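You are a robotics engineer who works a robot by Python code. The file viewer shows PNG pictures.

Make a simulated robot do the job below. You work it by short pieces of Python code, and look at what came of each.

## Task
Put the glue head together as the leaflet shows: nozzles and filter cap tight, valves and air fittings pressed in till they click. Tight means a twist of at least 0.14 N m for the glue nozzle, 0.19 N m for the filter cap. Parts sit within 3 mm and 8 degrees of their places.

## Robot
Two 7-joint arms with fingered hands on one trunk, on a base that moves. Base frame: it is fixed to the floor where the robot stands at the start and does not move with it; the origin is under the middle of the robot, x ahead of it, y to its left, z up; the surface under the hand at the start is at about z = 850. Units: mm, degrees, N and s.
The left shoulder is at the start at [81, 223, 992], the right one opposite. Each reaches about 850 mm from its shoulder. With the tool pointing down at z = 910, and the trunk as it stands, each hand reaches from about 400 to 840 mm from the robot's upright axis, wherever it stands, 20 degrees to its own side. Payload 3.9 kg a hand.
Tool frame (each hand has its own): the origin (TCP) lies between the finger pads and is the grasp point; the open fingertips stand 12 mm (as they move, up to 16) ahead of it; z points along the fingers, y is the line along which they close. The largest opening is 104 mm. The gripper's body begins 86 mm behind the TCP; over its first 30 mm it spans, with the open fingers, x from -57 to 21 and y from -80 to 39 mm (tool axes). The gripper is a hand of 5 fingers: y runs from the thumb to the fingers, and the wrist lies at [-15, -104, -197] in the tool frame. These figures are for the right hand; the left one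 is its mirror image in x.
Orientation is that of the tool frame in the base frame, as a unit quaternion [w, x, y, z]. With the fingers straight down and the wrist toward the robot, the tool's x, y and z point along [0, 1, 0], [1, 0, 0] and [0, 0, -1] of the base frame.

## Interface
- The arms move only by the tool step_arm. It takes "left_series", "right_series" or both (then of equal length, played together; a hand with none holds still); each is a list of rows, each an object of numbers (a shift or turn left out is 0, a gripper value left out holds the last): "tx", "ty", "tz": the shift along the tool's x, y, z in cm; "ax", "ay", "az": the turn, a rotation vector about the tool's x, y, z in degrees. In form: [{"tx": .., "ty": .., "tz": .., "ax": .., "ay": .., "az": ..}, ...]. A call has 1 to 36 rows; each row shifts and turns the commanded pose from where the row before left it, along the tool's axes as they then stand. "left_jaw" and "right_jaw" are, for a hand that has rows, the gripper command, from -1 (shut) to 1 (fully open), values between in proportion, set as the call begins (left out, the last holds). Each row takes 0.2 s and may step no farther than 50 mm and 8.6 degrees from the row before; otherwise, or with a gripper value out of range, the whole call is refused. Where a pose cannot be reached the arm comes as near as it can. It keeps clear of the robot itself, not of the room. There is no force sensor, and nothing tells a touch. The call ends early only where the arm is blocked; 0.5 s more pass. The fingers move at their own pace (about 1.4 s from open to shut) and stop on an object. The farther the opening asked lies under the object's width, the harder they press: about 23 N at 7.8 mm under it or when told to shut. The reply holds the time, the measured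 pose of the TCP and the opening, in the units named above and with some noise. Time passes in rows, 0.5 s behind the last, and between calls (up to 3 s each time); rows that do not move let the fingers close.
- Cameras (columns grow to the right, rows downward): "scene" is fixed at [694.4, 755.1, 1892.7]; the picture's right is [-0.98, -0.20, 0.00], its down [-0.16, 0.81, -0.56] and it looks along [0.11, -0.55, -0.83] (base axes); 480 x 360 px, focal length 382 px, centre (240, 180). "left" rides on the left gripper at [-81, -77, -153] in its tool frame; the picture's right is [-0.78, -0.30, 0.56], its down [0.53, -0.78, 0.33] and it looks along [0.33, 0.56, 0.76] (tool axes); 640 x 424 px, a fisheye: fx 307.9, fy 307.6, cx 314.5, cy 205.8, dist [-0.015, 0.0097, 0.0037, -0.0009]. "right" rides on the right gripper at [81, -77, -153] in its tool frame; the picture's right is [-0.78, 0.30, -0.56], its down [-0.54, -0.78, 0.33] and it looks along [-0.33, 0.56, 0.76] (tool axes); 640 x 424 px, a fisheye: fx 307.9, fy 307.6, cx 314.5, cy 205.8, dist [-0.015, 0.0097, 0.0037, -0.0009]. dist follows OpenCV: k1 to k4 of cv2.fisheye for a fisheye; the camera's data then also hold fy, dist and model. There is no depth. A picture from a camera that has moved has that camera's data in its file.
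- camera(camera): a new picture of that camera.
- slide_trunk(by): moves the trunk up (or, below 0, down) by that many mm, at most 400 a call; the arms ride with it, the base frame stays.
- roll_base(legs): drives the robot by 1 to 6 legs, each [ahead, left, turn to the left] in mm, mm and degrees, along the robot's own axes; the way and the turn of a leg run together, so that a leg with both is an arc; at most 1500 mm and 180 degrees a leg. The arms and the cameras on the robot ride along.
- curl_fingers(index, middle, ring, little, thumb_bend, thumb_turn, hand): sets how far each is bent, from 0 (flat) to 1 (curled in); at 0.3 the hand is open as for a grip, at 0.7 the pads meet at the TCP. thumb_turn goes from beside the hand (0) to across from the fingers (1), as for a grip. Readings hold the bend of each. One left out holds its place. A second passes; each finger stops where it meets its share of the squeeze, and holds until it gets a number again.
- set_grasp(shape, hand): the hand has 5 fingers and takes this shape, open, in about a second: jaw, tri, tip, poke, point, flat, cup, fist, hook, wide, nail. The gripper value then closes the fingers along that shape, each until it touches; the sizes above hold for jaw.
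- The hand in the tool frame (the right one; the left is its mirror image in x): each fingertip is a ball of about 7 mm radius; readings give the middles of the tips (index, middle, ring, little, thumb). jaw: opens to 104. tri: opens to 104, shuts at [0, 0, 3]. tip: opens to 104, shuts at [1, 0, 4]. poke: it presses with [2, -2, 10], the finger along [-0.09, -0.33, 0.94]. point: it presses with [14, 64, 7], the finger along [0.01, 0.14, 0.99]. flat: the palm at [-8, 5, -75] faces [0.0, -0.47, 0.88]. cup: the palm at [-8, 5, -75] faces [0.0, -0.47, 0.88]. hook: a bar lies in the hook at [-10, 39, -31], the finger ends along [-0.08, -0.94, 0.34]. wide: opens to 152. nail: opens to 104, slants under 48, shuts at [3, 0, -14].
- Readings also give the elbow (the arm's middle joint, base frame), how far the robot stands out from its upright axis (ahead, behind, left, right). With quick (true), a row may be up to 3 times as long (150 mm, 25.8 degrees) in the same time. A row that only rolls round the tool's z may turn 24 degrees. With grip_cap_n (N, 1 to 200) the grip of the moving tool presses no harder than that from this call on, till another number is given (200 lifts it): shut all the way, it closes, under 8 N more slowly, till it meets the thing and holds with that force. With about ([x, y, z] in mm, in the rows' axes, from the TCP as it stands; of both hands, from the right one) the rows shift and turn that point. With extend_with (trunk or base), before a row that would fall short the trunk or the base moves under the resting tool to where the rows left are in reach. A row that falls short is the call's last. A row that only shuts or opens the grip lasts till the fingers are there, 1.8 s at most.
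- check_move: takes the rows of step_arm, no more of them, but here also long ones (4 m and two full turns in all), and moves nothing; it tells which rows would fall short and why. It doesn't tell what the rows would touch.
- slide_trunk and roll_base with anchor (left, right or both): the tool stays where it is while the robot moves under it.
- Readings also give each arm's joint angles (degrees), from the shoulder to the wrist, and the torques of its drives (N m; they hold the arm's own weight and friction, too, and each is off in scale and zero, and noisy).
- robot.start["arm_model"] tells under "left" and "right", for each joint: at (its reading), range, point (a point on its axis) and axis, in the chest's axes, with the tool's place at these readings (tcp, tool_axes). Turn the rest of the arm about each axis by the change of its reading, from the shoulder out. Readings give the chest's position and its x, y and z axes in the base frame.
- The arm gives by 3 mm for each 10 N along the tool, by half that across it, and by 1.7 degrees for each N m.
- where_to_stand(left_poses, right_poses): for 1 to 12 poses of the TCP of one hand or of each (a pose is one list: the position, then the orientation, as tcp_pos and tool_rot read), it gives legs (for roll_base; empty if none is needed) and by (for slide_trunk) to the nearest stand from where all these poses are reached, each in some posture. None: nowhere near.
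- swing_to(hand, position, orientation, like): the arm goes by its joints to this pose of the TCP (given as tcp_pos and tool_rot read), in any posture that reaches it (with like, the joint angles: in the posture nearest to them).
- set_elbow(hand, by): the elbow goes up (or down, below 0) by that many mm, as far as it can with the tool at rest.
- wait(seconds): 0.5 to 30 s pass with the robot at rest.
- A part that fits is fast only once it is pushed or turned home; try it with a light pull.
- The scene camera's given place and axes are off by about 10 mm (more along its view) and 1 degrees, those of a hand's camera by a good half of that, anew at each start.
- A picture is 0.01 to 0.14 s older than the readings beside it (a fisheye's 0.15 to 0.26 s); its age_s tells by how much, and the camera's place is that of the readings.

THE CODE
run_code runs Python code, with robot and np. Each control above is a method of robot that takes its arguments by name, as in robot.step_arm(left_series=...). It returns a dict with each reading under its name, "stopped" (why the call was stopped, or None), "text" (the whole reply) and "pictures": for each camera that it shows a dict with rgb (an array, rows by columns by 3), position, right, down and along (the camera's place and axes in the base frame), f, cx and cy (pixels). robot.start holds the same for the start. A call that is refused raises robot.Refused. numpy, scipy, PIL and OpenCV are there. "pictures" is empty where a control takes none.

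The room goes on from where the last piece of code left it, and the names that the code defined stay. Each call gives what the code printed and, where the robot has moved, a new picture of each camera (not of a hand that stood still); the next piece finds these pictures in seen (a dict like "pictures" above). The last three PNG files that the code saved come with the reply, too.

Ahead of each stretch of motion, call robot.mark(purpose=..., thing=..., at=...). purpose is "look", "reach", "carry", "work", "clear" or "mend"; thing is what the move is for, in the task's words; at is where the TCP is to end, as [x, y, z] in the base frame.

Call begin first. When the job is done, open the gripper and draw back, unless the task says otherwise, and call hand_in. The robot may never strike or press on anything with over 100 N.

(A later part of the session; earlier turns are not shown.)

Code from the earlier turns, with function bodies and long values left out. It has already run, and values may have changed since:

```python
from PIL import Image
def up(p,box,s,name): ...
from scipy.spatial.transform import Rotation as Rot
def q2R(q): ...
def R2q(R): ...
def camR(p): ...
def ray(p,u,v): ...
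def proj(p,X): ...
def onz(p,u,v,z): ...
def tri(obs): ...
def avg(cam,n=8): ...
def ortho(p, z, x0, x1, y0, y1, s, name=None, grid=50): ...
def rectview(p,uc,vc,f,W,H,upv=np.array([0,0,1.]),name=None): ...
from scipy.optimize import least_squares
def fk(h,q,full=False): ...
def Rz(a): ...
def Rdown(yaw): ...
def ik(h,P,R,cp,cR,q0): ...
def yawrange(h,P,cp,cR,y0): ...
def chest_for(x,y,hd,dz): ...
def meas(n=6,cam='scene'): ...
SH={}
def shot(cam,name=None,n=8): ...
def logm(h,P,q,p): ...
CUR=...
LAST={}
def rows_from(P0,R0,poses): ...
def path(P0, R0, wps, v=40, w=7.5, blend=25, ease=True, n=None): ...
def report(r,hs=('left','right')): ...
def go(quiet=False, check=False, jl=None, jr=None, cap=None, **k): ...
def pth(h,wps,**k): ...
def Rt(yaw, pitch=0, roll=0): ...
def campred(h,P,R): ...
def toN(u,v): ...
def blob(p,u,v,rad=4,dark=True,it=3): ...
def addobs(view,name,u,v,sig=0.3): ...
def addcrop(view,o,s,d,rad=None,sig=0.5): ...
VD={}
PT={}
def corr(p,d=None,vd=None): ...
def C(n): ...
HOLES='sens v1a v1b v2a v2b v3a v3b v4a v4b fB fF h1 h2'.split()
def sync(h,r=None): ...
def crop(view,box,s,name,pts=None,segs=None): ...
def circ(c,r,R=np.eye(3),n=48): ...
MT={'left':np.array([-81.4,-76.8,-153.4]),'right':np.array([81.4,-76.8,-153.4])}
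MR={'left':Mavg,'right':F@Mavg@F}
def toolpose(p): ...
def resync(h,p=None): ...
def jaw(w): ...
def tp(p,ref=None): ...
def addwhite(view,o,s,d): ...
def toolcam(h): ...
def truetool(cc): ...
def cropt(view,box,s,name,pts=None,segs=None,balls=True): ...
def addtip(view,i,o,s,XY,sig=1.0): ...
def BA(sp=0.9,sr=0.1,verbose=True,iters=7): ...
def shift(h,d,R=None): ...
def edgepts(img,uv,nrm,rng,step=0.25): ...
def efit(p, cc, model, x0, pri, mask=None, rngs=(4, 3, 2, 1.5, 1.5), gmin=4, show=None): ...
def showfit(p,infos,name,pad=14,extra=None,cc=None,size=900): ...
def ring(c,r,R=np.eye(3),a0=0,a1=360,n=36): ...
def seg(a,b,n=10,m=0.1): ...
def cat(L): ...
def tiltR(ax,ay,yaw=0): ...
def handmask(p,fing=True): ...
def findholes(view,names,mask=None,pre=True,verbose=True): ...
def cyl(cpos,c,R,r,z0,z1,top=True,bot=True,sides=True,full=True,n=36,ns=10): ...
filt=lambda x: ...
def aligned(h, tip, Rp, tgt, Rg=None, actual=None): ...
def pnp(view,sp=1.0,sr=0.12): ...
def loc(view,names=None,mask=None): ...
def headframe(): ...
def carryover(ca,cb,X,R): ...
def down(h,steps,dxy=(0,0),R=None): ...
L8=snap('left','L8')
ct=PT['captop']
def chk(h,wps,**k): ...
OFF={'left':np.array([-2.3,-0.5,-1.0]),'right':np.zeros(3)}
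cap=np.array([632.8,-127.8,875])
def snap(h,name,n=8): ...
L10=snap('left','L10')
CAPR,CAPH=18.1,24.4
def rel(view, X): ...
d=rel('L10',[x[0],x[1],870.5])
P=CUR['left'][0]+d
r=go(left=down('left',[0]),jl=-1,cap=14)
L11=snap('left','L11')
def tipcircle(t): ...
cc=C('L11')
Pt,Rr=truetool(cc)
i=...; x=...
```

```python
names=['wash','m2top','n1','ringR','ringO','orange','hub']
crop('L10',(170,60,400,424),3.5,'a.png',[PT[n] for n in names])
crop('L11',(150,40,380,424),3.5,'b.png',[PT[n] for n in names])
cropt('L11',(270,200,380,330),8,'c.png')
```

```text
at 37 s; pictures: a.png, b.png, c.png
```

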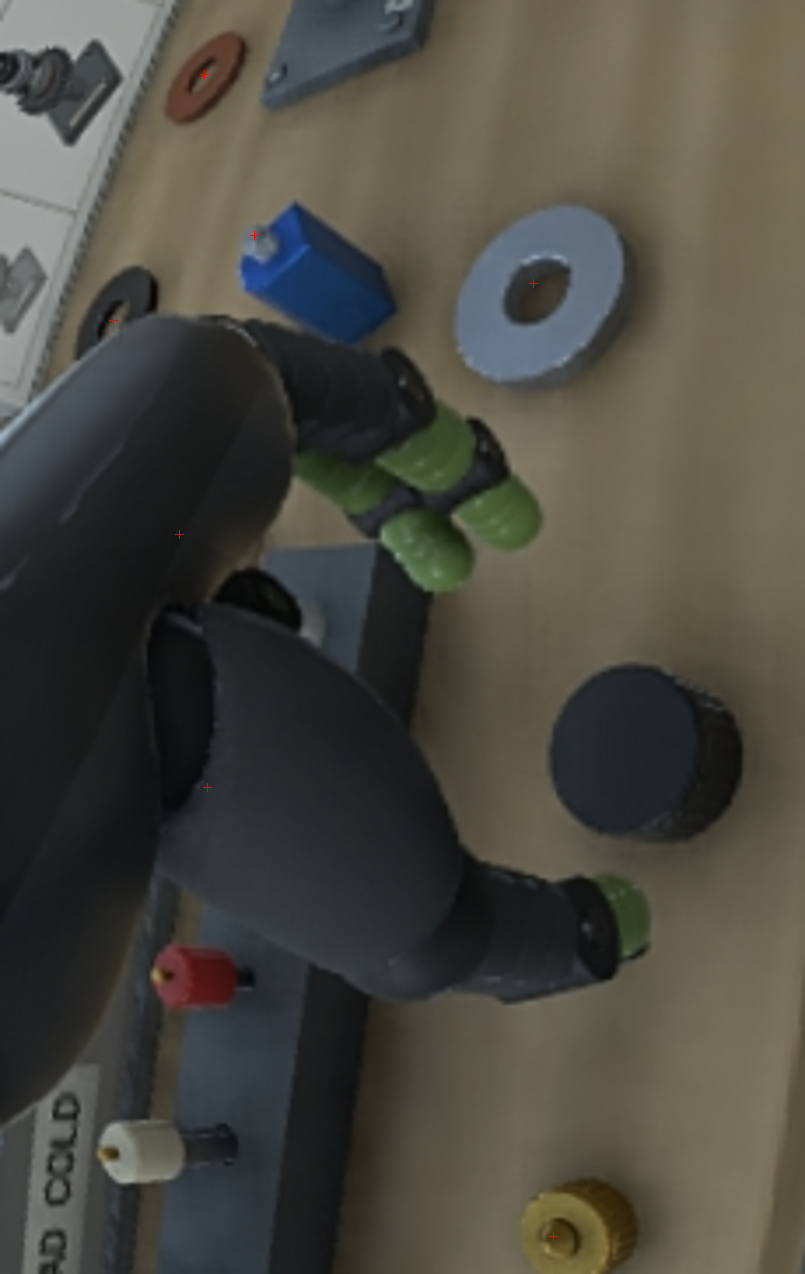

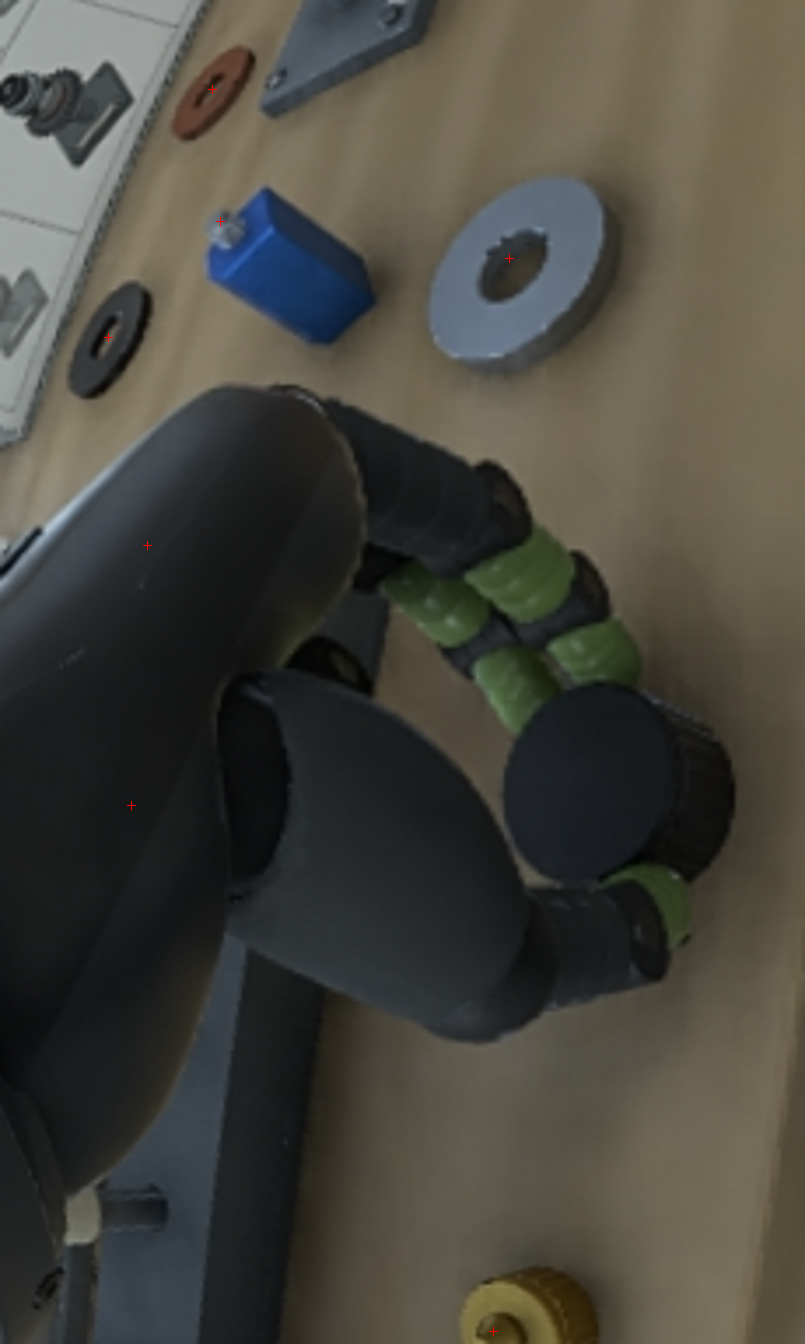

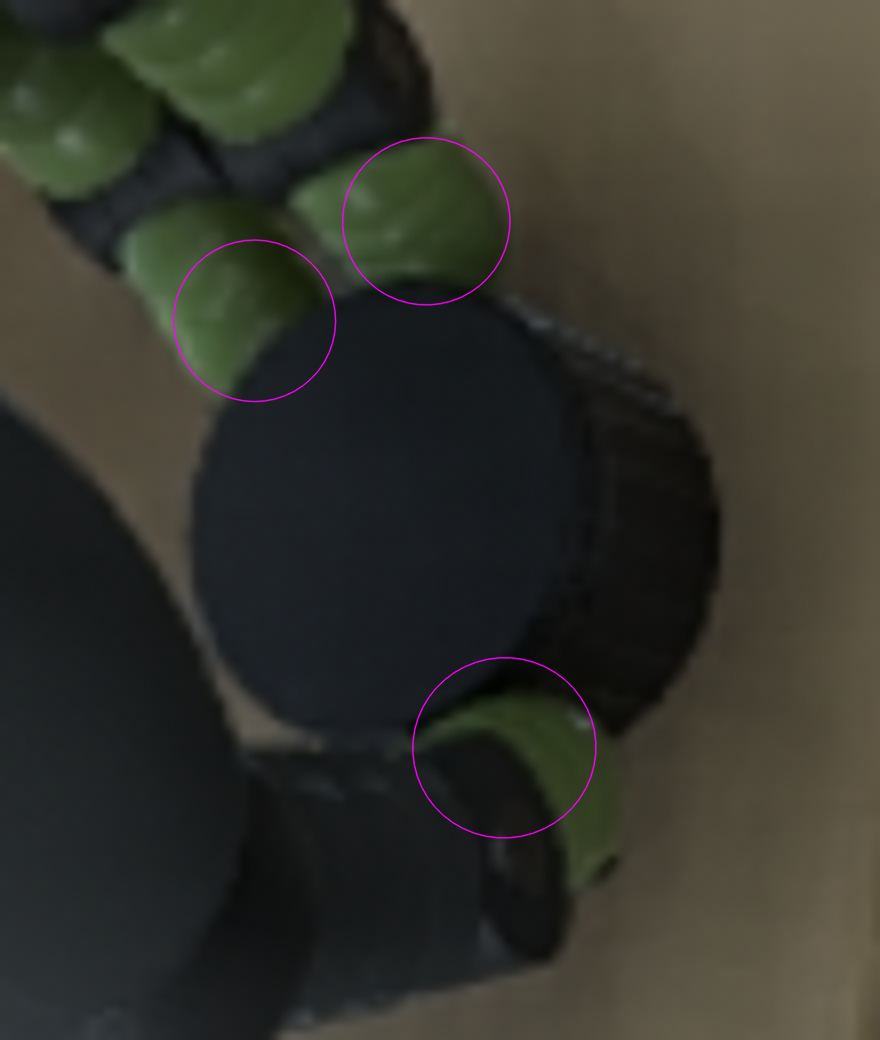

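```python
addcrop('L10',(170,60),3.5,dict(wash=(537,290),m2top=(256,241),ringO=(203,78),red=(160,976),cr2=(104,1153)),sig=0.4)
addcrop('L11',(150,40),3.5,dict(wash=(513,265),m2top=(222,226),ringO=(212,92),ringR=(108,339)),sig=0.4)
addcrop('L1',(340,130),4,dict(red=(748,483),cr2=(662,530),cr1=(569,583)))
addcrop('R0',(0,0),4,dict(red=(643,568),cr2=(568,478),cr1=(497,408)))
addcrop('L0',(280,0),4,dict(red=(750,171),cr2=(657,195),cr1=(569,239)))
addcrop('L10',(0,0),1,dict(),sig=0.4)
c10=C('L10'); x10,i=efit(L10,c10,lambda x: ring([x[0],x[1],876.4],x[2]),[632.2,-125,18.1],[3,3,1],gmin=2,rngs=(2,1.5))
addobs('L10','captop',*proj(c10,[x10[0],x10[1],876.4]),0.2)
BA(verbose=['L10','L11','L1','R0','L0'])
for n in ['captop','wash','m2top','red','cr2','cr1','sens','ringL','ringR','ringO']: print(n,PT[n].round(1))
c10=C('L10'); ct=PT['captop']
x,i=efit(L10,c10,lambda x: cat(cyl(c10['position'],np.array([x[0],x[1],ct[2]]),np.eye(3),x[2],-x[3],0)),[ct[0],ct[1],18.1,24],[3,3,1,3],gmin=2,rngs=(3,2,1.5,1.5)); print(x)
CAPR,CAPH=x[2:]; zb=ct[2]-CAPH
cc=C('L11'); Pt,Rr=truetool(cc); print(Pt-CUR['left'][0],truetool(c10)[0]-L10['cmd'][0])
x,i=efit(L11,cc,lambda x: cat(cyl(cc['position'],x[:3],tiltR(x[3],x[4]),CAPR,0,CAPH)),[Pt[0],Pt[1],zb,0,0],[3,3,.3,1,1],gmin=2,mask=handmask(L11),rngs=(5,4,3,2,1.5,1.5)); print(x.round(2),i['good'],i['n'],Rr.T@(x[:3]-Pt))
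```

```text
L10 6 rms 0.09 vd [-0.07 -0.31  0.11 -0.04 -0.   -0.01] []
L11 4 rms 0.04 vd [-0.04 -0.16  0.2  -0.02 -0.01  0.  ] []
L1 36 rms 0.21 vd [-0.68 -0.02  0.09  0.09  0.05  0.03] []
R0 35 rms 0.2 vd [ 0.47 -0.24 -0.09 -0.02 -0.03 -0.  ] []
L0 26 rms 0.3 vd [-0.82  0.2  -0.41  0.05  0.05 -0.13] []
tips [[-0.9, -0.2], [0.6, 0.6], [-1.1, -0.3], [1.4, -0.9]]
left [-2.26  0.4  -6.41 -0.03 -0.31 -0.42] +- [0.45 0.47 1.16 0.09 0.08 0.08]
right [-2.53  0.66  5.37 -0.58 -0.57  0.2 ] +- [1.37 1.43 1.53 0.13 0.13 0.11]
scene [-12.52  -6.95  15.87  -1.51   1.19   0.81] +- [4.24 3.78 2.47 0.19 0.22 0.17]
captop [ 634.2 -126.9  873.1]
wash [ 660.9 -265.1  858.4]
m2top [ 737.  -292.3  901.2]
red [744.4 -75.5 905.3]
cr2 [753.6 -28.8 915.3]
cr1 [763.   18.4 913.6]
sens [929.9 100.4 905.1]
ringL [958.2 263.  854.9]
ringR [ 887.8 -349.2  854. ]
ringO [ 857.1 -489.9  853.8]
[ 634.24313148 -126.64292443   18.24311652   24.89347587]
[-4.19512667  0.12170837 -2.95306287] [-3.32759855 -1.34045037 -2.76533533]
[ 631.65 -121.96  848.23   -1.24   -1.75] 40 48 [ 0.974369   -1.66103731 22.2395475 ]
at 37 s; pictures: none, as the robot has not moved
```

```python
CAPT=Rr.T@(x[:3]-Pt); c11=cc; x11=x.copy()
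PORT=PT['v1a']+Rz(headframe()[1])@np.array([-8,80,10.]); print(PORT,headframe())
def campred(h,P,R):
    tc=toolcam(h); p=dict(tc); p['position']=np.array(P)+R@tc['position']; p['right'],p['down'],p['along']=(R@camR(tc)).T; return p
for yaw in (40,60,80,100):
    p=campred('left',PORT+[0,0,55],Rt(yaw)); print(yaw,{n:proj(p,PT[n]).round().astype(int).tolist() for n in HOLES})
def chkrows(h,ps):
    idx=np.unique(np.linspace(0,len(ps)-1,min(36,len(ps))).round().astype(int)); ps=[ps[i] for i in idx]
    return robot.check_move(**{h+'_series':rows_from(*CUR[h],ps)})['text']
P0=CUR['left'][0]; Q=PORT+[0,0,22]
for y0,y1 in ((80,-130),(100,-170)):
    ps_=[(P0+[0,0,80],Rt(-70)),(np.array([780,0,990.]),Rt(0)),(Q+[0,0,40],Rt(y0))]+[(Q,Rt(y)) for y in np.arange(y0,y1-1,-10)]
    print(y0,y1,chkrows('left',ps_))
```

```text
[930.49427991 147.1533322  915.14069642] (array([909.17465609, -11.02504283, 905.13864146]), np.float64(-10.530392948581929))
40 {'sens': [416, 289], 'v1a': [457, 306], 'v1b': [475, 314], 'v2a': [517, 331], 'v2b': [535, 339], 'v3a': [576, 355], 'v3b': [594, 361], 'v4a': [632, 376], 'v4b': [648, 382], 'fB': [682, 394], 'fF': [644, 468], 'h1': [328, 331], 'h2': [375, 354]}
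60 {'sens': [407, 308], 'v1a': [437, 340], 'v1b': [451, 355], 'v2a': [481, 387], 'v2b': [494, 401], 'v3a': [524, 432], 'v3b': [536, 445], 'v4a': [563, 473], 'v4b': [574, 485], 'fB': [598, 510], 'fF': [533, 553], 'h1': [315, 316], 'h2': [349, 353]}
80 {'sens': [392, 323], 'v1a': [408, 364], 'v1b': [414, 382], 'v2a': [429, 421], 'v2b': [435, 439], 'v3a': [448, 475], 'v3b': [454, 491], 'v4a': [465, 524], 'v4b': [470, 537], 'fB': [479, 566], 'fF': [413, 574], 'h1': [308, 296], 'h2': [327, 343]}
100 {'sens': [373, 331], 'v1a': [374, 374], 'v1b': [374, 392], 'v2a': [373, 431], 'v2b': [373, 447], 'v3a': [372, 482], 'v3b': [371, 497], 'v4a': [370, 526], 'v4b': [369, 539], 'fB': [367, 564], 'fF': [313, 547], 'h1': [307, 276], 'h2': [310, 326]}
80 -130 every row is in reach
left fingertips at the last pose, as now bent (base frame): [[908.0, 136.0, 931.0], [921.0, 124.0, 932.0], [952.0, 135.0, 992.0], [961.0, 129.0, 999.0], [944.0, 164.0, 932.0]]
100 -170 left hand would fall short: row 29, 30, 31 (row 29: joint 4, 6 at its end (1 is at the shoulder); short by 3.0 mm and 11.0 degrees; no clear posture reaches the last pose from here; it does with the base 100.0 mm ahead and 0.0 to the left; it does with the tool turned by [5.0, -30.0, 0.0] degrees about the base axes; with extend_with the robot looks for a place from which the rows are in reach)
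left fingertips at the last pose, as now bent (base frame): [[906.0, 151.0, 931.0], [908.0, 134.0, 932.0], [939.0, 123.0, 992.0], [942.0, 112.0, 999.0], [952.0, 150.0, 932.0]]
at 37 s; pictures: scene
```

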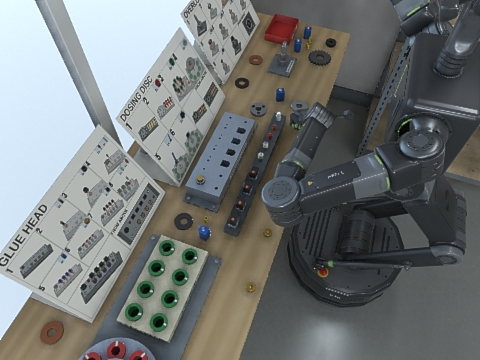

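```python
OFF['left']=np.array([-2.5,-0.7,-1.5])
Y0=70
def cmd_for(h,Xtool,Xworld,R): return np.array(Xworld)-R@np.array(Xtool)-OFF[h]
hov=cmd_for('left',CAPT,PORT+[0,0,20],Rt(Y0))
robot.mark(purpose='carry',thing='filter cap',at=list(hov))
P0=CUR['left'][0]
r=go(left=pth('left',[(P0+[0,0,35],Rt(-70)),(P0+[35,25,105],Rt(-45)),(hov+[-15,-15,35],Rt(Y0-8)),(hov,Rt(Y0))],v=35,w=7.8)); print(r['left_fingertips'],tipcircle(r['left_fingertips']))
L12=snap('left','L12'); cc=loc('L12',['sens','v1a','v1b','v2a','v2b','h2']); Pt,Rr=truetool(cc); print('off',Pt-CUR['left'][0],Rot.from_matrix(Rr@CUR['left'][1].T).as_rotvec(degrees=True))
tip,Rp=carryover(c11,cc,x11[:3],np.eye(3))
x,i=efit(L12,cc,lambda x: cat(cyl(cc['position'],x[:3],tiltR(x[3],x[4]),CAPR,0,CAPH)),[*tip,0,0],[2,2,.4,2,2],gmin=2,mask=handmask(L12),rngs=(4,3,2,1.5,1.5)); print((tip-PORT).round(2),(x[:3]-PORT).round(2),x[3:],i['good'],i['n'],Rr.T@(x[:3]-Pt))
showfit(L12,[i],'a.png',pad=25,extra=[circ(PORT,13.9),circ(PORT-[0,0,10],13.9)],cc=cc)
```

```text
left P [933.  148.2 955. ] err [-1.5 -0.9 -3.9] rerr [-0.  -0.1 -0.3] w 30.6 q [92.1, 35.9, -94.5, 81.2, 59.3, -105.6, 120.7] tq [16.01, -0.32, 6.01, 0.28, -0.78, -0.28, 0.03] elb [685.3, 290.9, 1176.1]
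t 41.4 stopped None chest [314.6, -57.8, 1179.9]
[[-8.9, 20.4, 3.8], [9.0, 22.0, 3.6], [25.8, -5.0, -64.7], [37.1, -6.2, -69.8], [1.5, -23.8, 3.0]] (array([ 1.98, -0.36]), 23.44, 3.47)
pnp L12 4 rms 0.06 [-0.15  1.27  0.18  0.07  0.07 -0.01]
pnp L12 4 rms 0.06 [-0.15  1.27  0.18  0.07  0.07 -0.01]
off [-1.78020096  1.17092013 -3.76501298] [-0.00521208 -0.15458238 -0.27976003]
[ 0.77  1.88 17.73] [ 0.87  3.43 18.4 ] [3.84206177 0.29408718] 37 48 [ 1.42640466 -0.16906141 21.57058795]
at 41 s; pictures: scene, left, a.png
```

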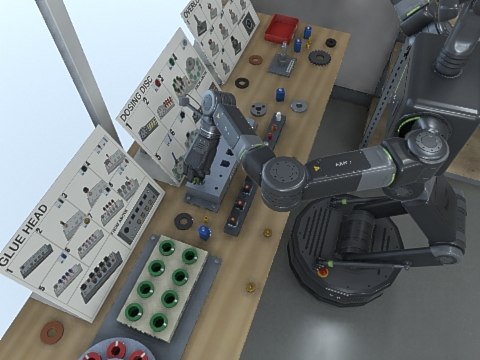

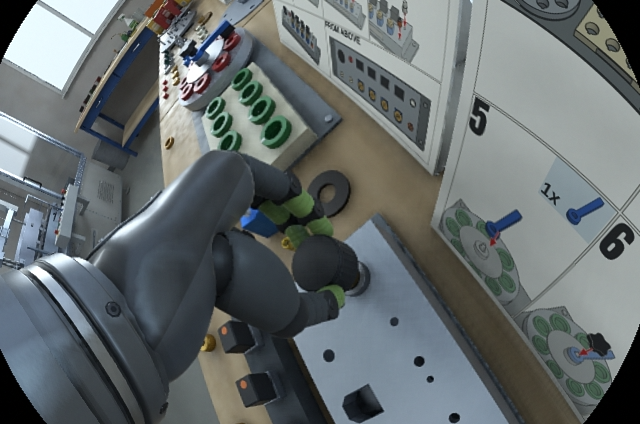

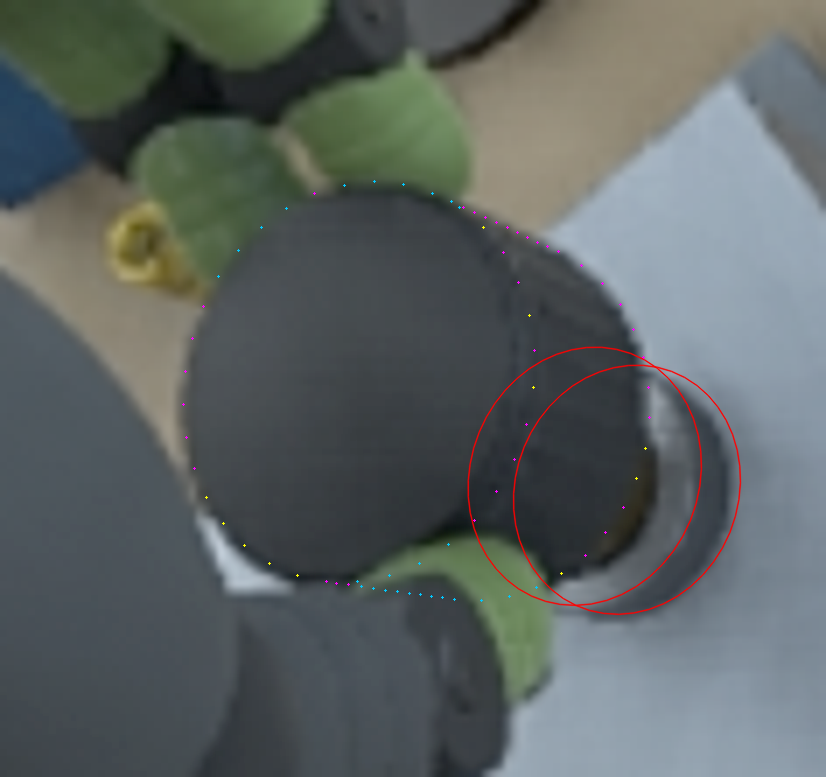

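```python
BA(verbose=['L12','L9'])
o,hy=headframe(); ztop=PT['sens'][2]
def mfit(views,model,x0,pri,masks=None,rngs=(3,2,1.5,1.5),gmin=3,show=None):
    x0=np.array(x0,float); x=x0.copy(); pri=np.array(pri,float); cs={v:C(v) for v in views}
    for rng in rngs:
        D={}
        for v in views:
            cc=cs[v]; img=SH[v]['rgb'].astype(float); A,B=model(x,cc,v); uv=proj(cc,A); tg=proj(cc,B)-uv; tg/=np.linalg.norm(tg,axis=1)[:,None]+1e-12; nrm=np.stack([tg[:,1],-tg[:,0]],-1)
            d,g=edgepts(img,uv,nrm,rng); w=np.clip(g/(3*gmin),0,1)*(g>gmin); iu=np.round(uv).astype(int)
            w=w*((iu[:,0]>1)&(iu[:,0]<img.shape[1]-2)&(iu[:,1]>1)&(iu[:,1]<img.shape[0]-2))
            if masks and v in masks: w=w*(~masks[v][np.clip(iu[:,1],0,img.shape[0]-1),np.clip(iu[:,0],0,img.shape[1]-1)])
            D[v]=(uv+nrm*d[:,None],nrm,w)
        fun=lambda y: np.concatenate([D[v][2]*((proj(cs[v],model(y,cs[v],v)[0])-D[v][0])*D[v][1]).sum(1)/0.4 for v in views]+[(y-x0)/pri])
        def rho(z):
            o=np.empty((3,len(z))); t=1+z; o[0]=np.log(t); o[1]=1/t; o[2]=-1/t**2
            o[0,-len(x0):]=z[-len(x0):]; o[1,-len(x0):]=1; o[2,-len(x0):]=0; return o
        x=least_squares(fun,x,loss=rho,f_scale=max(1,rng/1.2),x_scale=np.minimum(pri,1)).x
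    ims=[]; st_=[]
    for v in views:
        uv=proj(cs[v],model(x,cs[v],v)[0]); e=((uv-D[v][0])*D[v][1]).sum(1); w=D[v][2]; gd=(w>0)&(np.abs(e)<.8); st_.append((v,int(gd.sum()),int((w>0).sum())))
        if show:
            showfit(SH[v],[dict(uv=uv,w=w,gd=gd)],'_t.tif',pad=8,size=560); ims.append(np.array(Image.open('_t.tif')))
    if show:
        Hh=max(i.shape[0] for i in ims); rows=[np.pad(i,((0,Hh-i.shape[0]),(0,565-i.shape[1]),(0,0))) for i in ims]
        k=3 if len(rows)>4 or len(rows)==3 else min(2,len(rows))
        while len(rows)%k: rows.append(rows[0]*0)
        Image.fromarray(np.vstack([np.hstack(rows[i:i+k]) for i in range(0,len(rows),k)])).save(show)
    print(st_); return x
def boss(x,cc,v):
    c=np.array([x[0],x[1],ztop+x[2]]); vv=cc['position']-c; az=np.degrees(np.arctan2(vv[1],vv[0])); a=60 if v!='L12' else 45
    L=[ring(c,x[3],np.eye(3),az-a,az+a,16),ring(c-[0,0,x[2]],x[3],np.eye(3),az-a,az+a,16)]
    if v!='L12': L.append(ring(c,x[4],np.eye(3),az-80,az+80,16))
    return cat(L)
xb=mfit(['L6','L7','L9','L12'],boss,[PORT[0],PORT[1],10,13.9,9.75],[2,2,2,1,1],masks={v:handmask(SH[v]) for v in ['L6','L7','L12']},show='a.png'); print(xb,Rz(hy).T@(np.r_[xb[:2],ztop]-PT['v1a']))
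c11=C('L11'); cc=C('L12')
def capm(cc): return lambda x: cat(cyl(cc['position'],x[:3],tiltR(x[3],x[4]),CAPR,0,CAPH-0.5,full=False))
xa,ia=efit(L11,c11,capm(c11),[*x11[:3],0,0],[2,2,.1,.1,.1],gmin=2,mask=handmask(L11),rngs=(3,2,1.5,1.5),show='b.png'); print(xa,ia['good'],ia['n'])
tip,Rp=carryover(c11,cc,xa[:3],np.eye(3))
m=handmask(L12); m[268:292,352:368]=True
x,i=efit(L12,cc,capm(cc),[*tip,0,0],[2,2,.4,3,3],gmin=2,mask=m,rngs=(4,3,2,1.5,1.5),show='c.png'); Pt,Rr=truetool(cc); print(tip,x,i['good'],i['n'],Rr.T@(x[:3]-Pt))
```

```text
L12 4 rms 0.04 vd [ 0.08  0.81  0.18  0.04  0.04 -0.01] []
L9 12 rms 0.05 vd [ 0.28 -0.37 -1.93  0.04  0.03  0.  ] []
tips [[-0.9, 0.0], [0.5, 0.9], [-1.1, -0.1], [1.3, -0.7]]
left [-2.25  0.23 -5.91 -0.04 -0.31 -0.4 ] +- [0.43 0.45 0.85 0.09 0.08 0.07]
right [-2.48  0.65  5.78 -0.59 -0.57  0.2 ] +- [1.36 1.42 1.42 0.13 0.13 0.11]
scene [-12.97  -7.01  15.92  -1.52   1.2    0.82] +- [4.21 3.75 2.47 0.19 0.22 0.16]
[('L6', 48, 48), ('L7', 47, 48), ('L9', 48, 48), ('L12', 32, 32)]
[929.65614849 147.03384785   9.44789115  13.7674291    9.77024826] [-9.19200864 79.85102185 -0.00003208]
[ 631.55420768 -121.96799203  848.23399498   -0.00472325    0.00497297] 34 36
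[931.7448123  148.48037854 932.85587543] [932.06544575 149.9413356  933.41703987   0.24977718  -3.21895612] 29 30 [ 1.03698132 -0.13526992 21.61824886]
at 41 s; pictures: a.png, b.png, c.png
```

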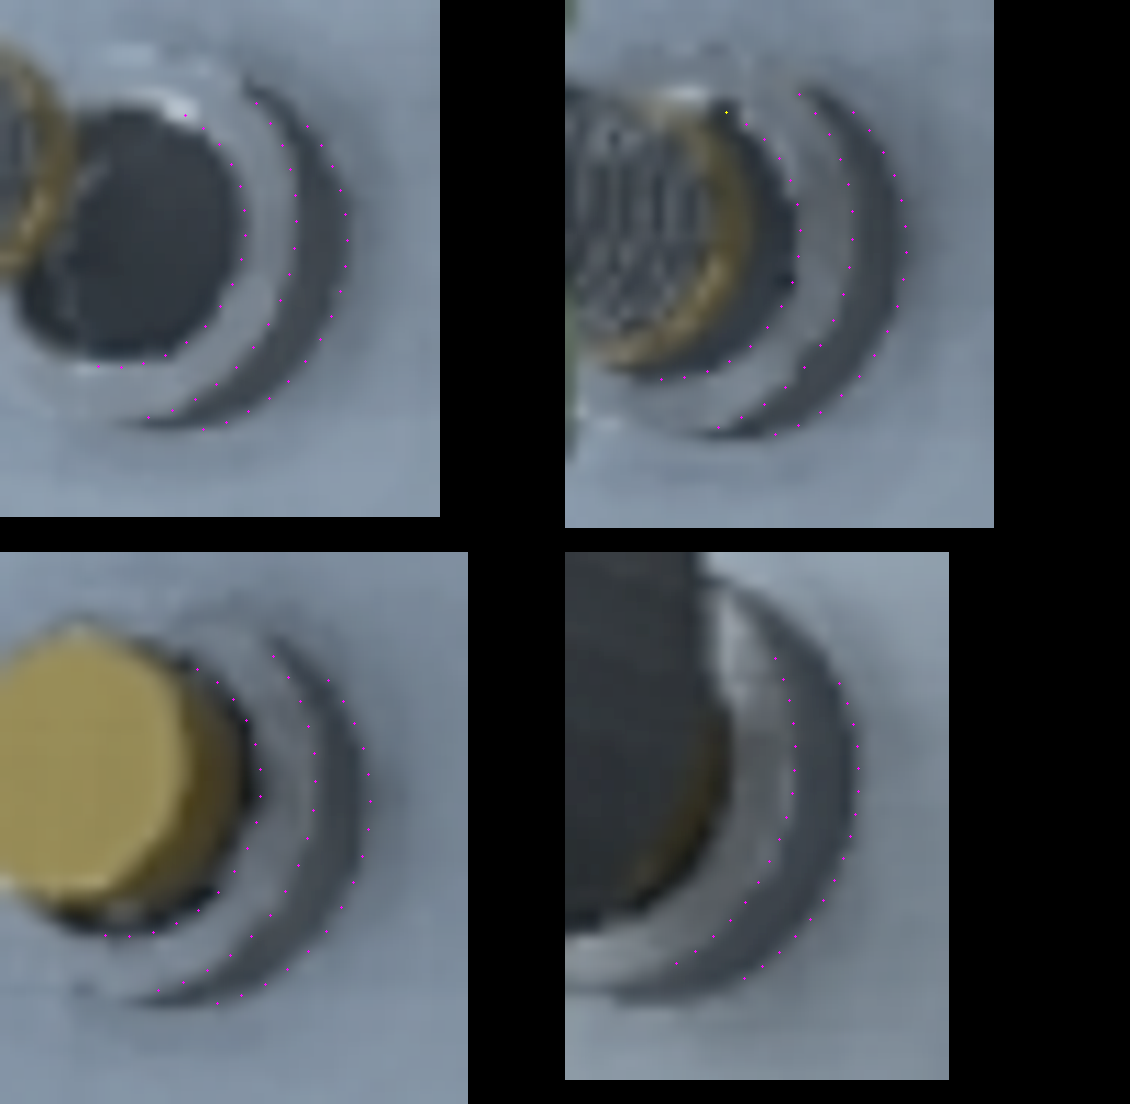

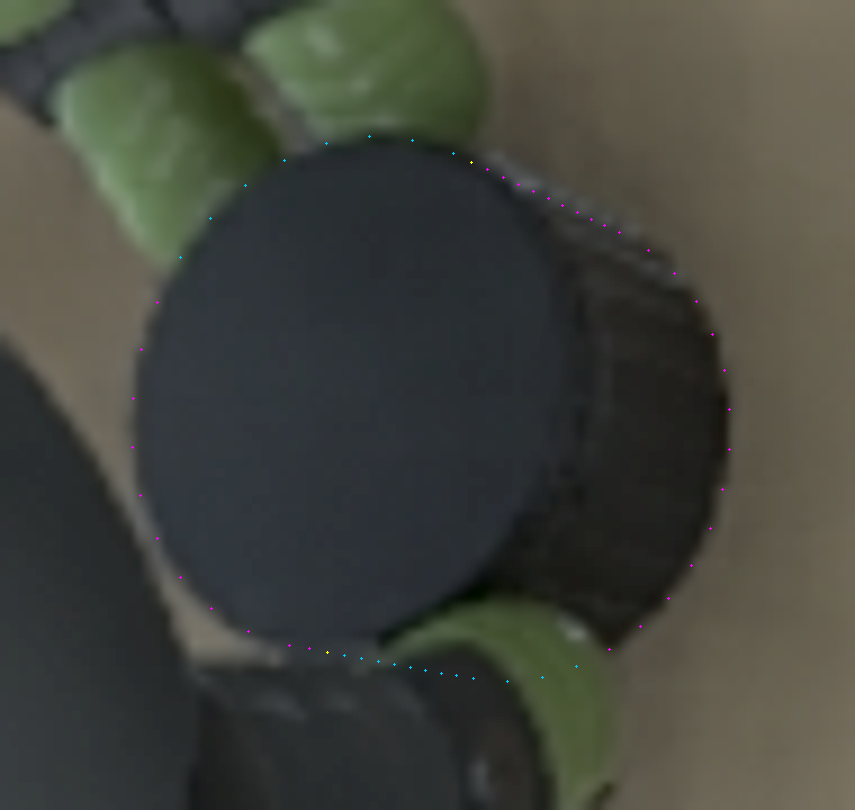

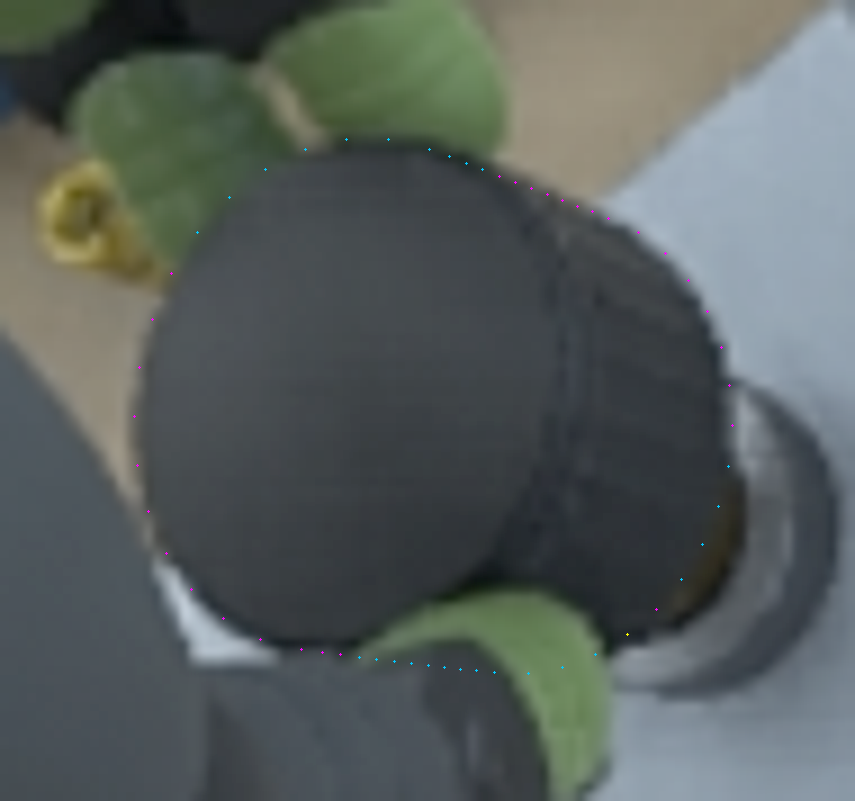

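```python
PORT=np.array([xb[0],xb[1],ztop+9.5])
tip=np.array([932.0,149.8,933.3]); Rp=tiltR(0.7,-1.4)
c12=C('L12'); HOLD=(c12,tip.copy(),Rp.copy())
T1=aligned('left',tip,Rp,PORT+[0,0,12],actual=Pt); T2=(T1[0]+[0,0,-17.0],T1[1])
robot.mark(purpose='carry',thing='filter cap',at=list(T2[0]))
ps_=pth('left',[T1],v=4,w=2)+[(T1[0]-[0,0,z],T1[1]) for z in (4,8,11,13.5,15.5,17)]
r=go(left=ps_); print(r['left_fingertips'])
L13=snap('left','L13'); cc=loc('L13',['sens','v1a','v1b','v2a','v2b','h2']); Pt,Rr=truetool(cc); print('off',Pt-CUR['left'][0],Rot.from_matrix(Rr@CUR['left'][1].T).as_rotvec(degrees=True))
tip,Rp=carryover(HOLD[0],cc,*HOLD[1:]); print('carried',(tip-PORT).round(2))
x,i=efit(L13,cc,capm(cc),[*tip,0,0],[1,1,1,2,2],gmin=2,mask=handmask(L13),rngs=(3,2,1.5,1.5)); print((x[:3]-PORT).round(2),x[3:],i['good'],i['n'],Rr.T@(x[:3]-Pt))
showfit(L13,[i],'a.png',pad=20)
```

```text
left P [930.9 147.2 932.8] err [-1.8  0.6 -1.9] rerr [-0.  -0.1 -0.4] w 30.2 q [89.8, 35.3, -94.4, 80.0, 59.1, -104.2, 120.7] tq [16.15, -1.11, 6.21, -0.04, -0.34, -0.03, 0.03] elb [688.0, 289.0, 1167.2]
t 43.9 stopped None chest [314.5, -57.4, 1179.8]
[[-8.9, 20.4, 3.8], [9.0, 22.0, 3.6], [25.8, -5.0, -64.7], [37.1, -6.2, -69.8], [-1.0, -23.6, 2.6]]
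pnp L13 4 rms 0.05 [ 0.86 -0.04  1.06  0.02 -0.    0.02]
pnp L13 4 rms 0.05 [ 0.86 -0.04  1.06  0.02 -0.    0.02]
off [-1.48362572  0.76804573 -1.09615183] [ 0.03509164 -0.17070438 -0.29378379]
carried [-0.03  0.16 -2.25]
[ 0.85 -0.18 -0.99] [ 1.03994233 -0.35092783] 35 35 [ 0.13092637 -0.32382254 20.45557727]
at 44 s; pictures: scene, left, a.png
```

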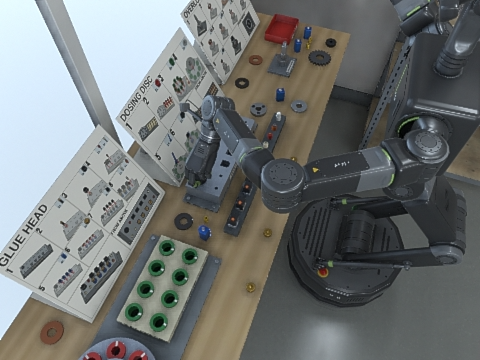

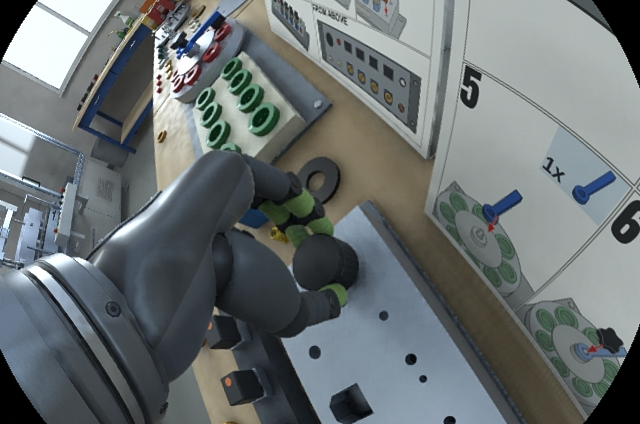

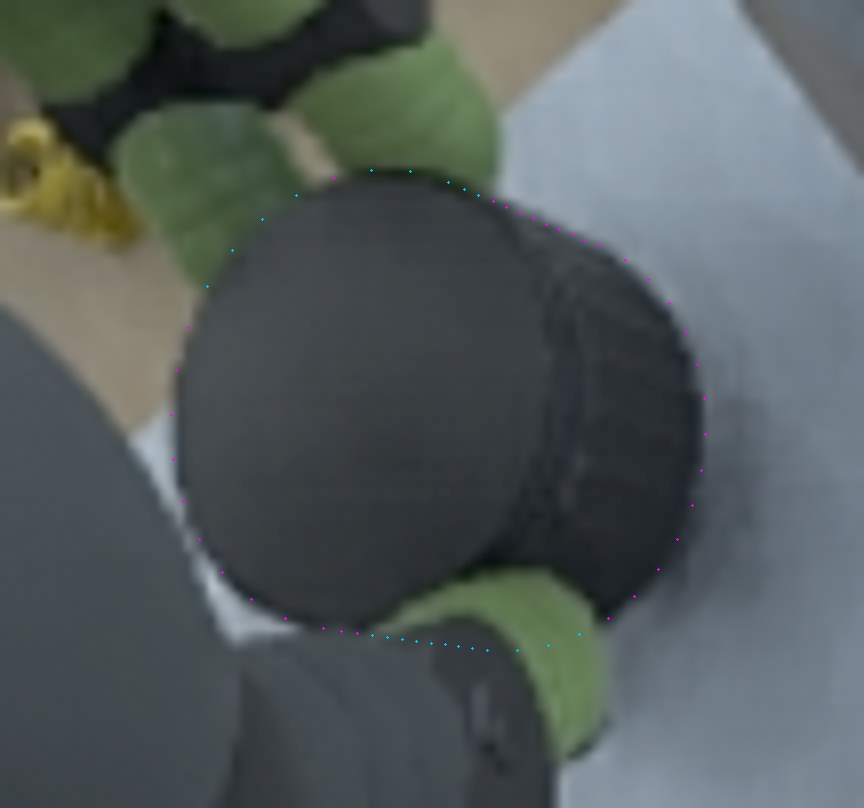

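```python
TSD=np.array([.5,.45,.3,.3,.12,.1,.04])
def wrench(h,r,r0,full=False):
    # external wrench on the tool (base axes) from torque change
    cR_=np.array(r['chest axes']).T; p,Rm,pts,axs=fk(h,r[h+'_joint angles'],True)
    J=np.array([np.r_[cR_@np.cross(axs[i],p-pts[i])/1000,cR_@axs[i]] for i in range(7)])
    dt=np.array(r[h+'_joint torques'])-np.array(r0[h+'_joint torques'])
    pr=np.array([30,30,30,.3,.3,.3]) 
    A=np.vstack([-J/TSD[:,None],np.diag(1/pr)]); b=np.r_[dt/TSD,np.zeros(6)]
    return np.linalg.lstsq(A,b,rcond=None)[0].round(2)
print(wrench('left',L13['r'],L12['r']))
robot.mark(purpose='work',thing='filter cap',at=list(CUR['left'][0]-[0,0,4]))
r=go(left=down('left',[1.5,1.5,1],(-0.4,0))); print(r['left_fingertips'],wrench('left',r,L13['r']))
L14=snap('left','L14'); cc=loc('L14',['sens','v1a','v1b','v2a','v2b','h2']); Pt,Rr=truetool(cc); print('off',Pt-CUR['left'][0])
tip,Rp=carryover(HOLD[0],cc,*HOLD[1:]); print('carried',(tip-PORT).round(2))
x,i=efit(L14,cc,capm(cc),[PORT[0],PORT[1],tip[2]+1.5,0,0],[.5,.5,3,2,2],gmin=2,mask=handmask(L14),rngs=(4,3,2,1.5,1.5)); print((x[:3]-PORT).round(2),x[3:],i['good'],i['n'],Rr.T@(x[:3]-Pt))
showfit(L14,[i],'a.png',pad=20)
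```

```text
[-1.01  1.28  0.29  0.15 -0.33 -0.15]
left P [930.2 146.7 929.7] err [-2.1  0.1 -1. ] rerr [ 0.1 -0.4 -0.3] w 30.2 q [89.4, 35.4, -94.5, 80.1, 58.8, -103.9, 120.9] tq [14.71, -1.6, 5.72, 0.21, -0.03, -0.04, -0.12] elb [688.3, 286.2, 1163.5]
t 44.8 stopped None chest [314.2, -57.6, 1179.9]
[[-8.9, 20.4, 3.8], [9.0, 22.0, 3.6], [25.8, -5.0, -64.7], [37.1, -6.2, -69.8], [-1.0, -23.6, 2.6]] [ 0.66  0.52  1.91 -0.11 -0.07  0.06]
pnp L14 4 rms 0.05 [ 0.23  0.41  0.05  0.05 -0.01 -0.02]
pnp L14 4 rms 0.05 [ 0.23  0.41  0.05  0.05 -0.01 -0.02]
off [-1.60149535  1.0907132  -1.08393528]
carried [-0.45  0.51 -6.25]
[ 0.85  0.08 -4.41] [ 1.93536175 -0.01533229] 32 33 [-0.2983011  -0.27708483 19.87599716]
at 45 s; pictures: scene, a.png
```

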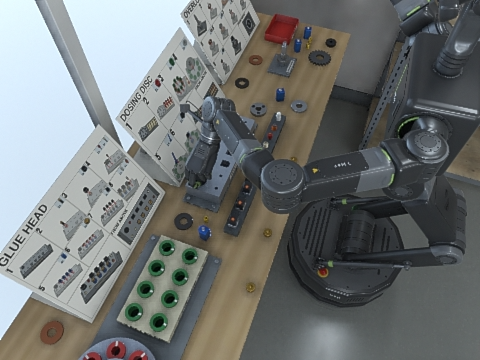

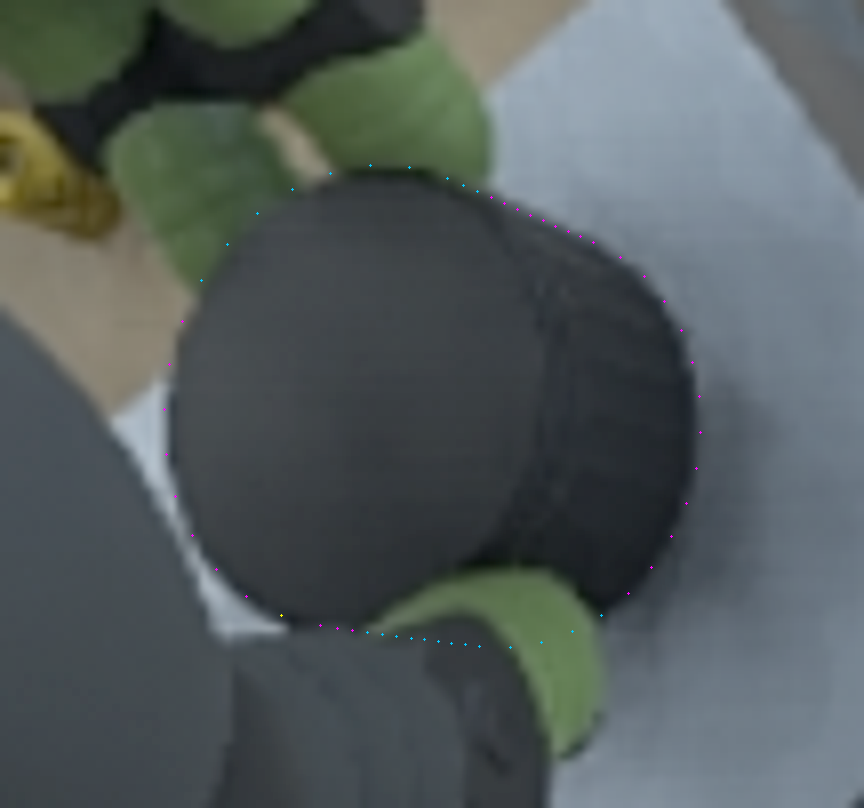

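```python
def turn(h,deg,d=(0,0,0),step=8.3,start=None,axis=None,ease=(True,True)):
    P0,R0=start or CUR[h]; N=int(np.ceil(abs(deg)/step))+ (1 if any(ease) else 0); vel=np.ones(N)
    if ease[0]: vel[0]=.5
    if ease[1]: vel[-1]=.5
    u=np.cumsum(vel)/vel.sum(); c=P0 if axis is None else P0+R0@np.array(axis)
    return [(c+Rz(deg*s)@(P0-c)+np.array(d)*s,Rz(deg*s)@R0) for s in u]
ps_=down('left',[1.3,1.2]); ps_+=turn('left',-85,(0.7,1.2,-0.7),start=ps_[-1])
r=go(left=ps_); print(r['left_fingertips'],r['left_joint torques'])
FREEH=['sens','v1a','v1b','v2a','v2b','v3a','v3b','v4a','v4b','h1','h2']
L15=snap('left','L15'); cc=loc('L15',FREEH); Pt,Rr=truetool(cc); print('off',Pt-CUR['left'][0],Rot.from_matrix(Rr@CUR['left'][1].T).as_rotvec(degrees=True))
x,i=efit(L15,cc,capm(cc),[PORT[0],PORT[1],PORT[2]-6,0,0],[.3,.3,3,2,2],gmin=2,mask=handmask(L15),rngs=(4,3,2,1.5,1.5)); print((x[:3]-PORT).round(2),x[3:],i['good'],i['n'],Rr.T@(x[:3]-Pt))
showfit(L15,[i],'a.png',pad=20)
print(wrench('left',r,L8['r']))
```

```text
left P [930.4 145.2 928.5] err [-2.6 -2.6  1. ] rerr [-0.4 -0.5 -0.2] w 29.7 q [92.4, 57.4, -99.2, 95.9, 64.8, -52.0, 41.9] tq [9.92, 1.19, 5.29, -1.03, -0.54, 0.31, -0.17] elb [616.2, 392.1, 1176.8]
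t 47.9 stopped None chest [313.3, -57.0, 1179.0]
[[-8.0, 20.4, 2.4], [8.9, 20.7, 2.2], [25.8, -5.0, -64.7], [37.1, -6.2, -69.8], [-1.0, -23.6, 2.6]] [9.92, 1.19, 5.29, -1.03, -0.54, 0.31, -0.17]
pnp L15 7 rms 0.12 [ 1.91 -1.43 -0.4   0.02 -0.07  1.07]
pnp L15 11 rms 0.09 [ 2.12 -1.88 -0.34  0.12 -0.02  1.16]
off [-1.7174646  -2.19919707  0.5382125 ] [-0.24254422 -0.44149169  0.86430528]
[ 0.26 -0.49 -5.78] [1.01681453 1.12668249] 31 36 [ 0.2828775  -1.30041093 19.69028735]
[-5.97  0.47  7.84 -0.13 -0.35  0.22]
at 48 s; pictures: scene, left, a.png
```

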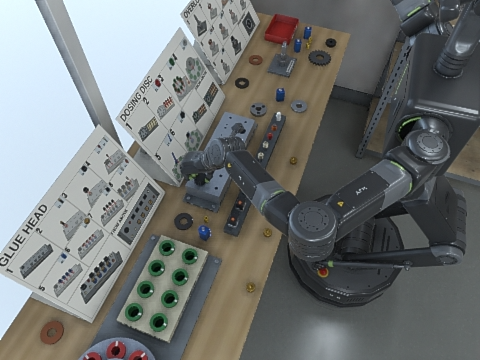

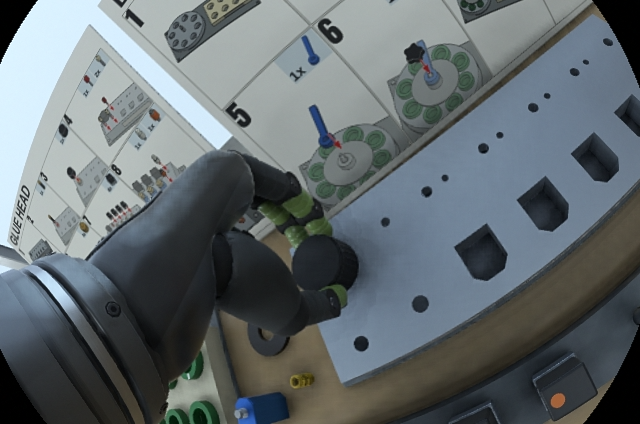

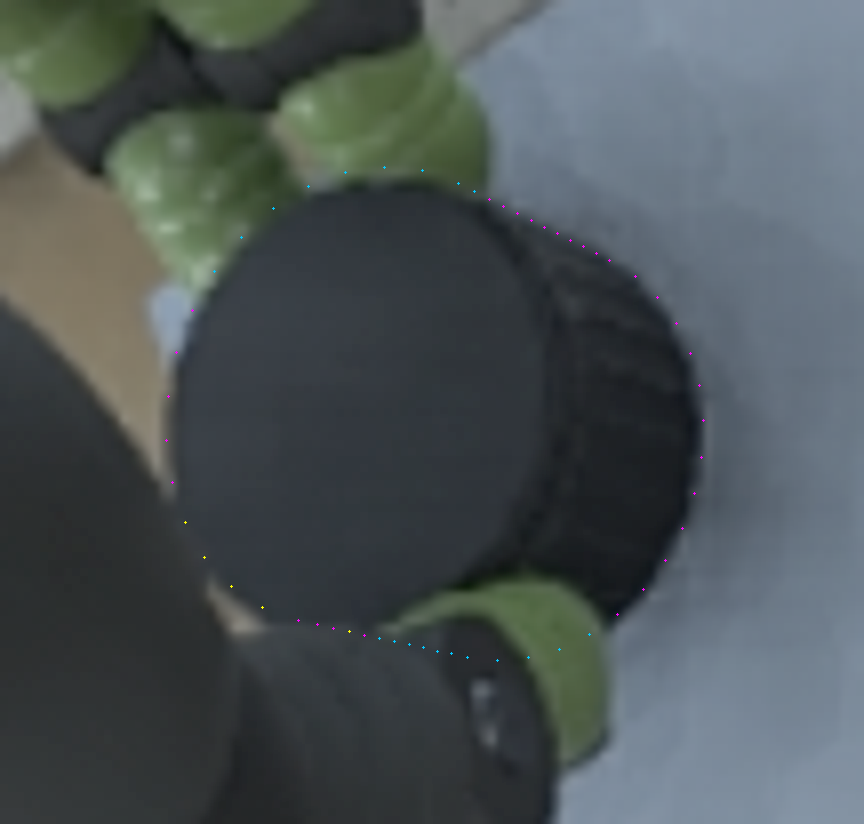

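```python
ps_=turn('left',-105,(-0.5,0,0))
r=go(left=ps_); print(r['left_fingertips'],r['left_joint torques'])
L16=snap('left','L16'); cc=C('L16')
crop('L16',(200,100,640,424),2.5,'a.png',[PT[n] for n in HOLES])
```

```text
left P [928.7 145.2 928.5] err [-3.8 -2.6  1. ] rerr [-0.2 -0.1 -0.1] w 30.4 q [85.6, 33.6, -85.3, 38.0, 120.6, -96.1, -106.7] tq [15.39, 0.11, 4.37, 0.22, 0.26, 1.14, -0.26] elb [687.0, 279.9, 1145.5]
t 51.3 stopped None chest [312.8, -57.2, 1179.3]
[[-8.7, 20.1, 4.2], [9.0, 20.8, 4.6], [25.8, -5.0, -64.7], [37.1, -6.2, -69.8], [-1.0, -23.6, 2.6]] [15.39, 0.11, 4.37, 0.22, 0.26, 1.14, -0.26]
at 51 s; pictures: scene, left, a.png
```

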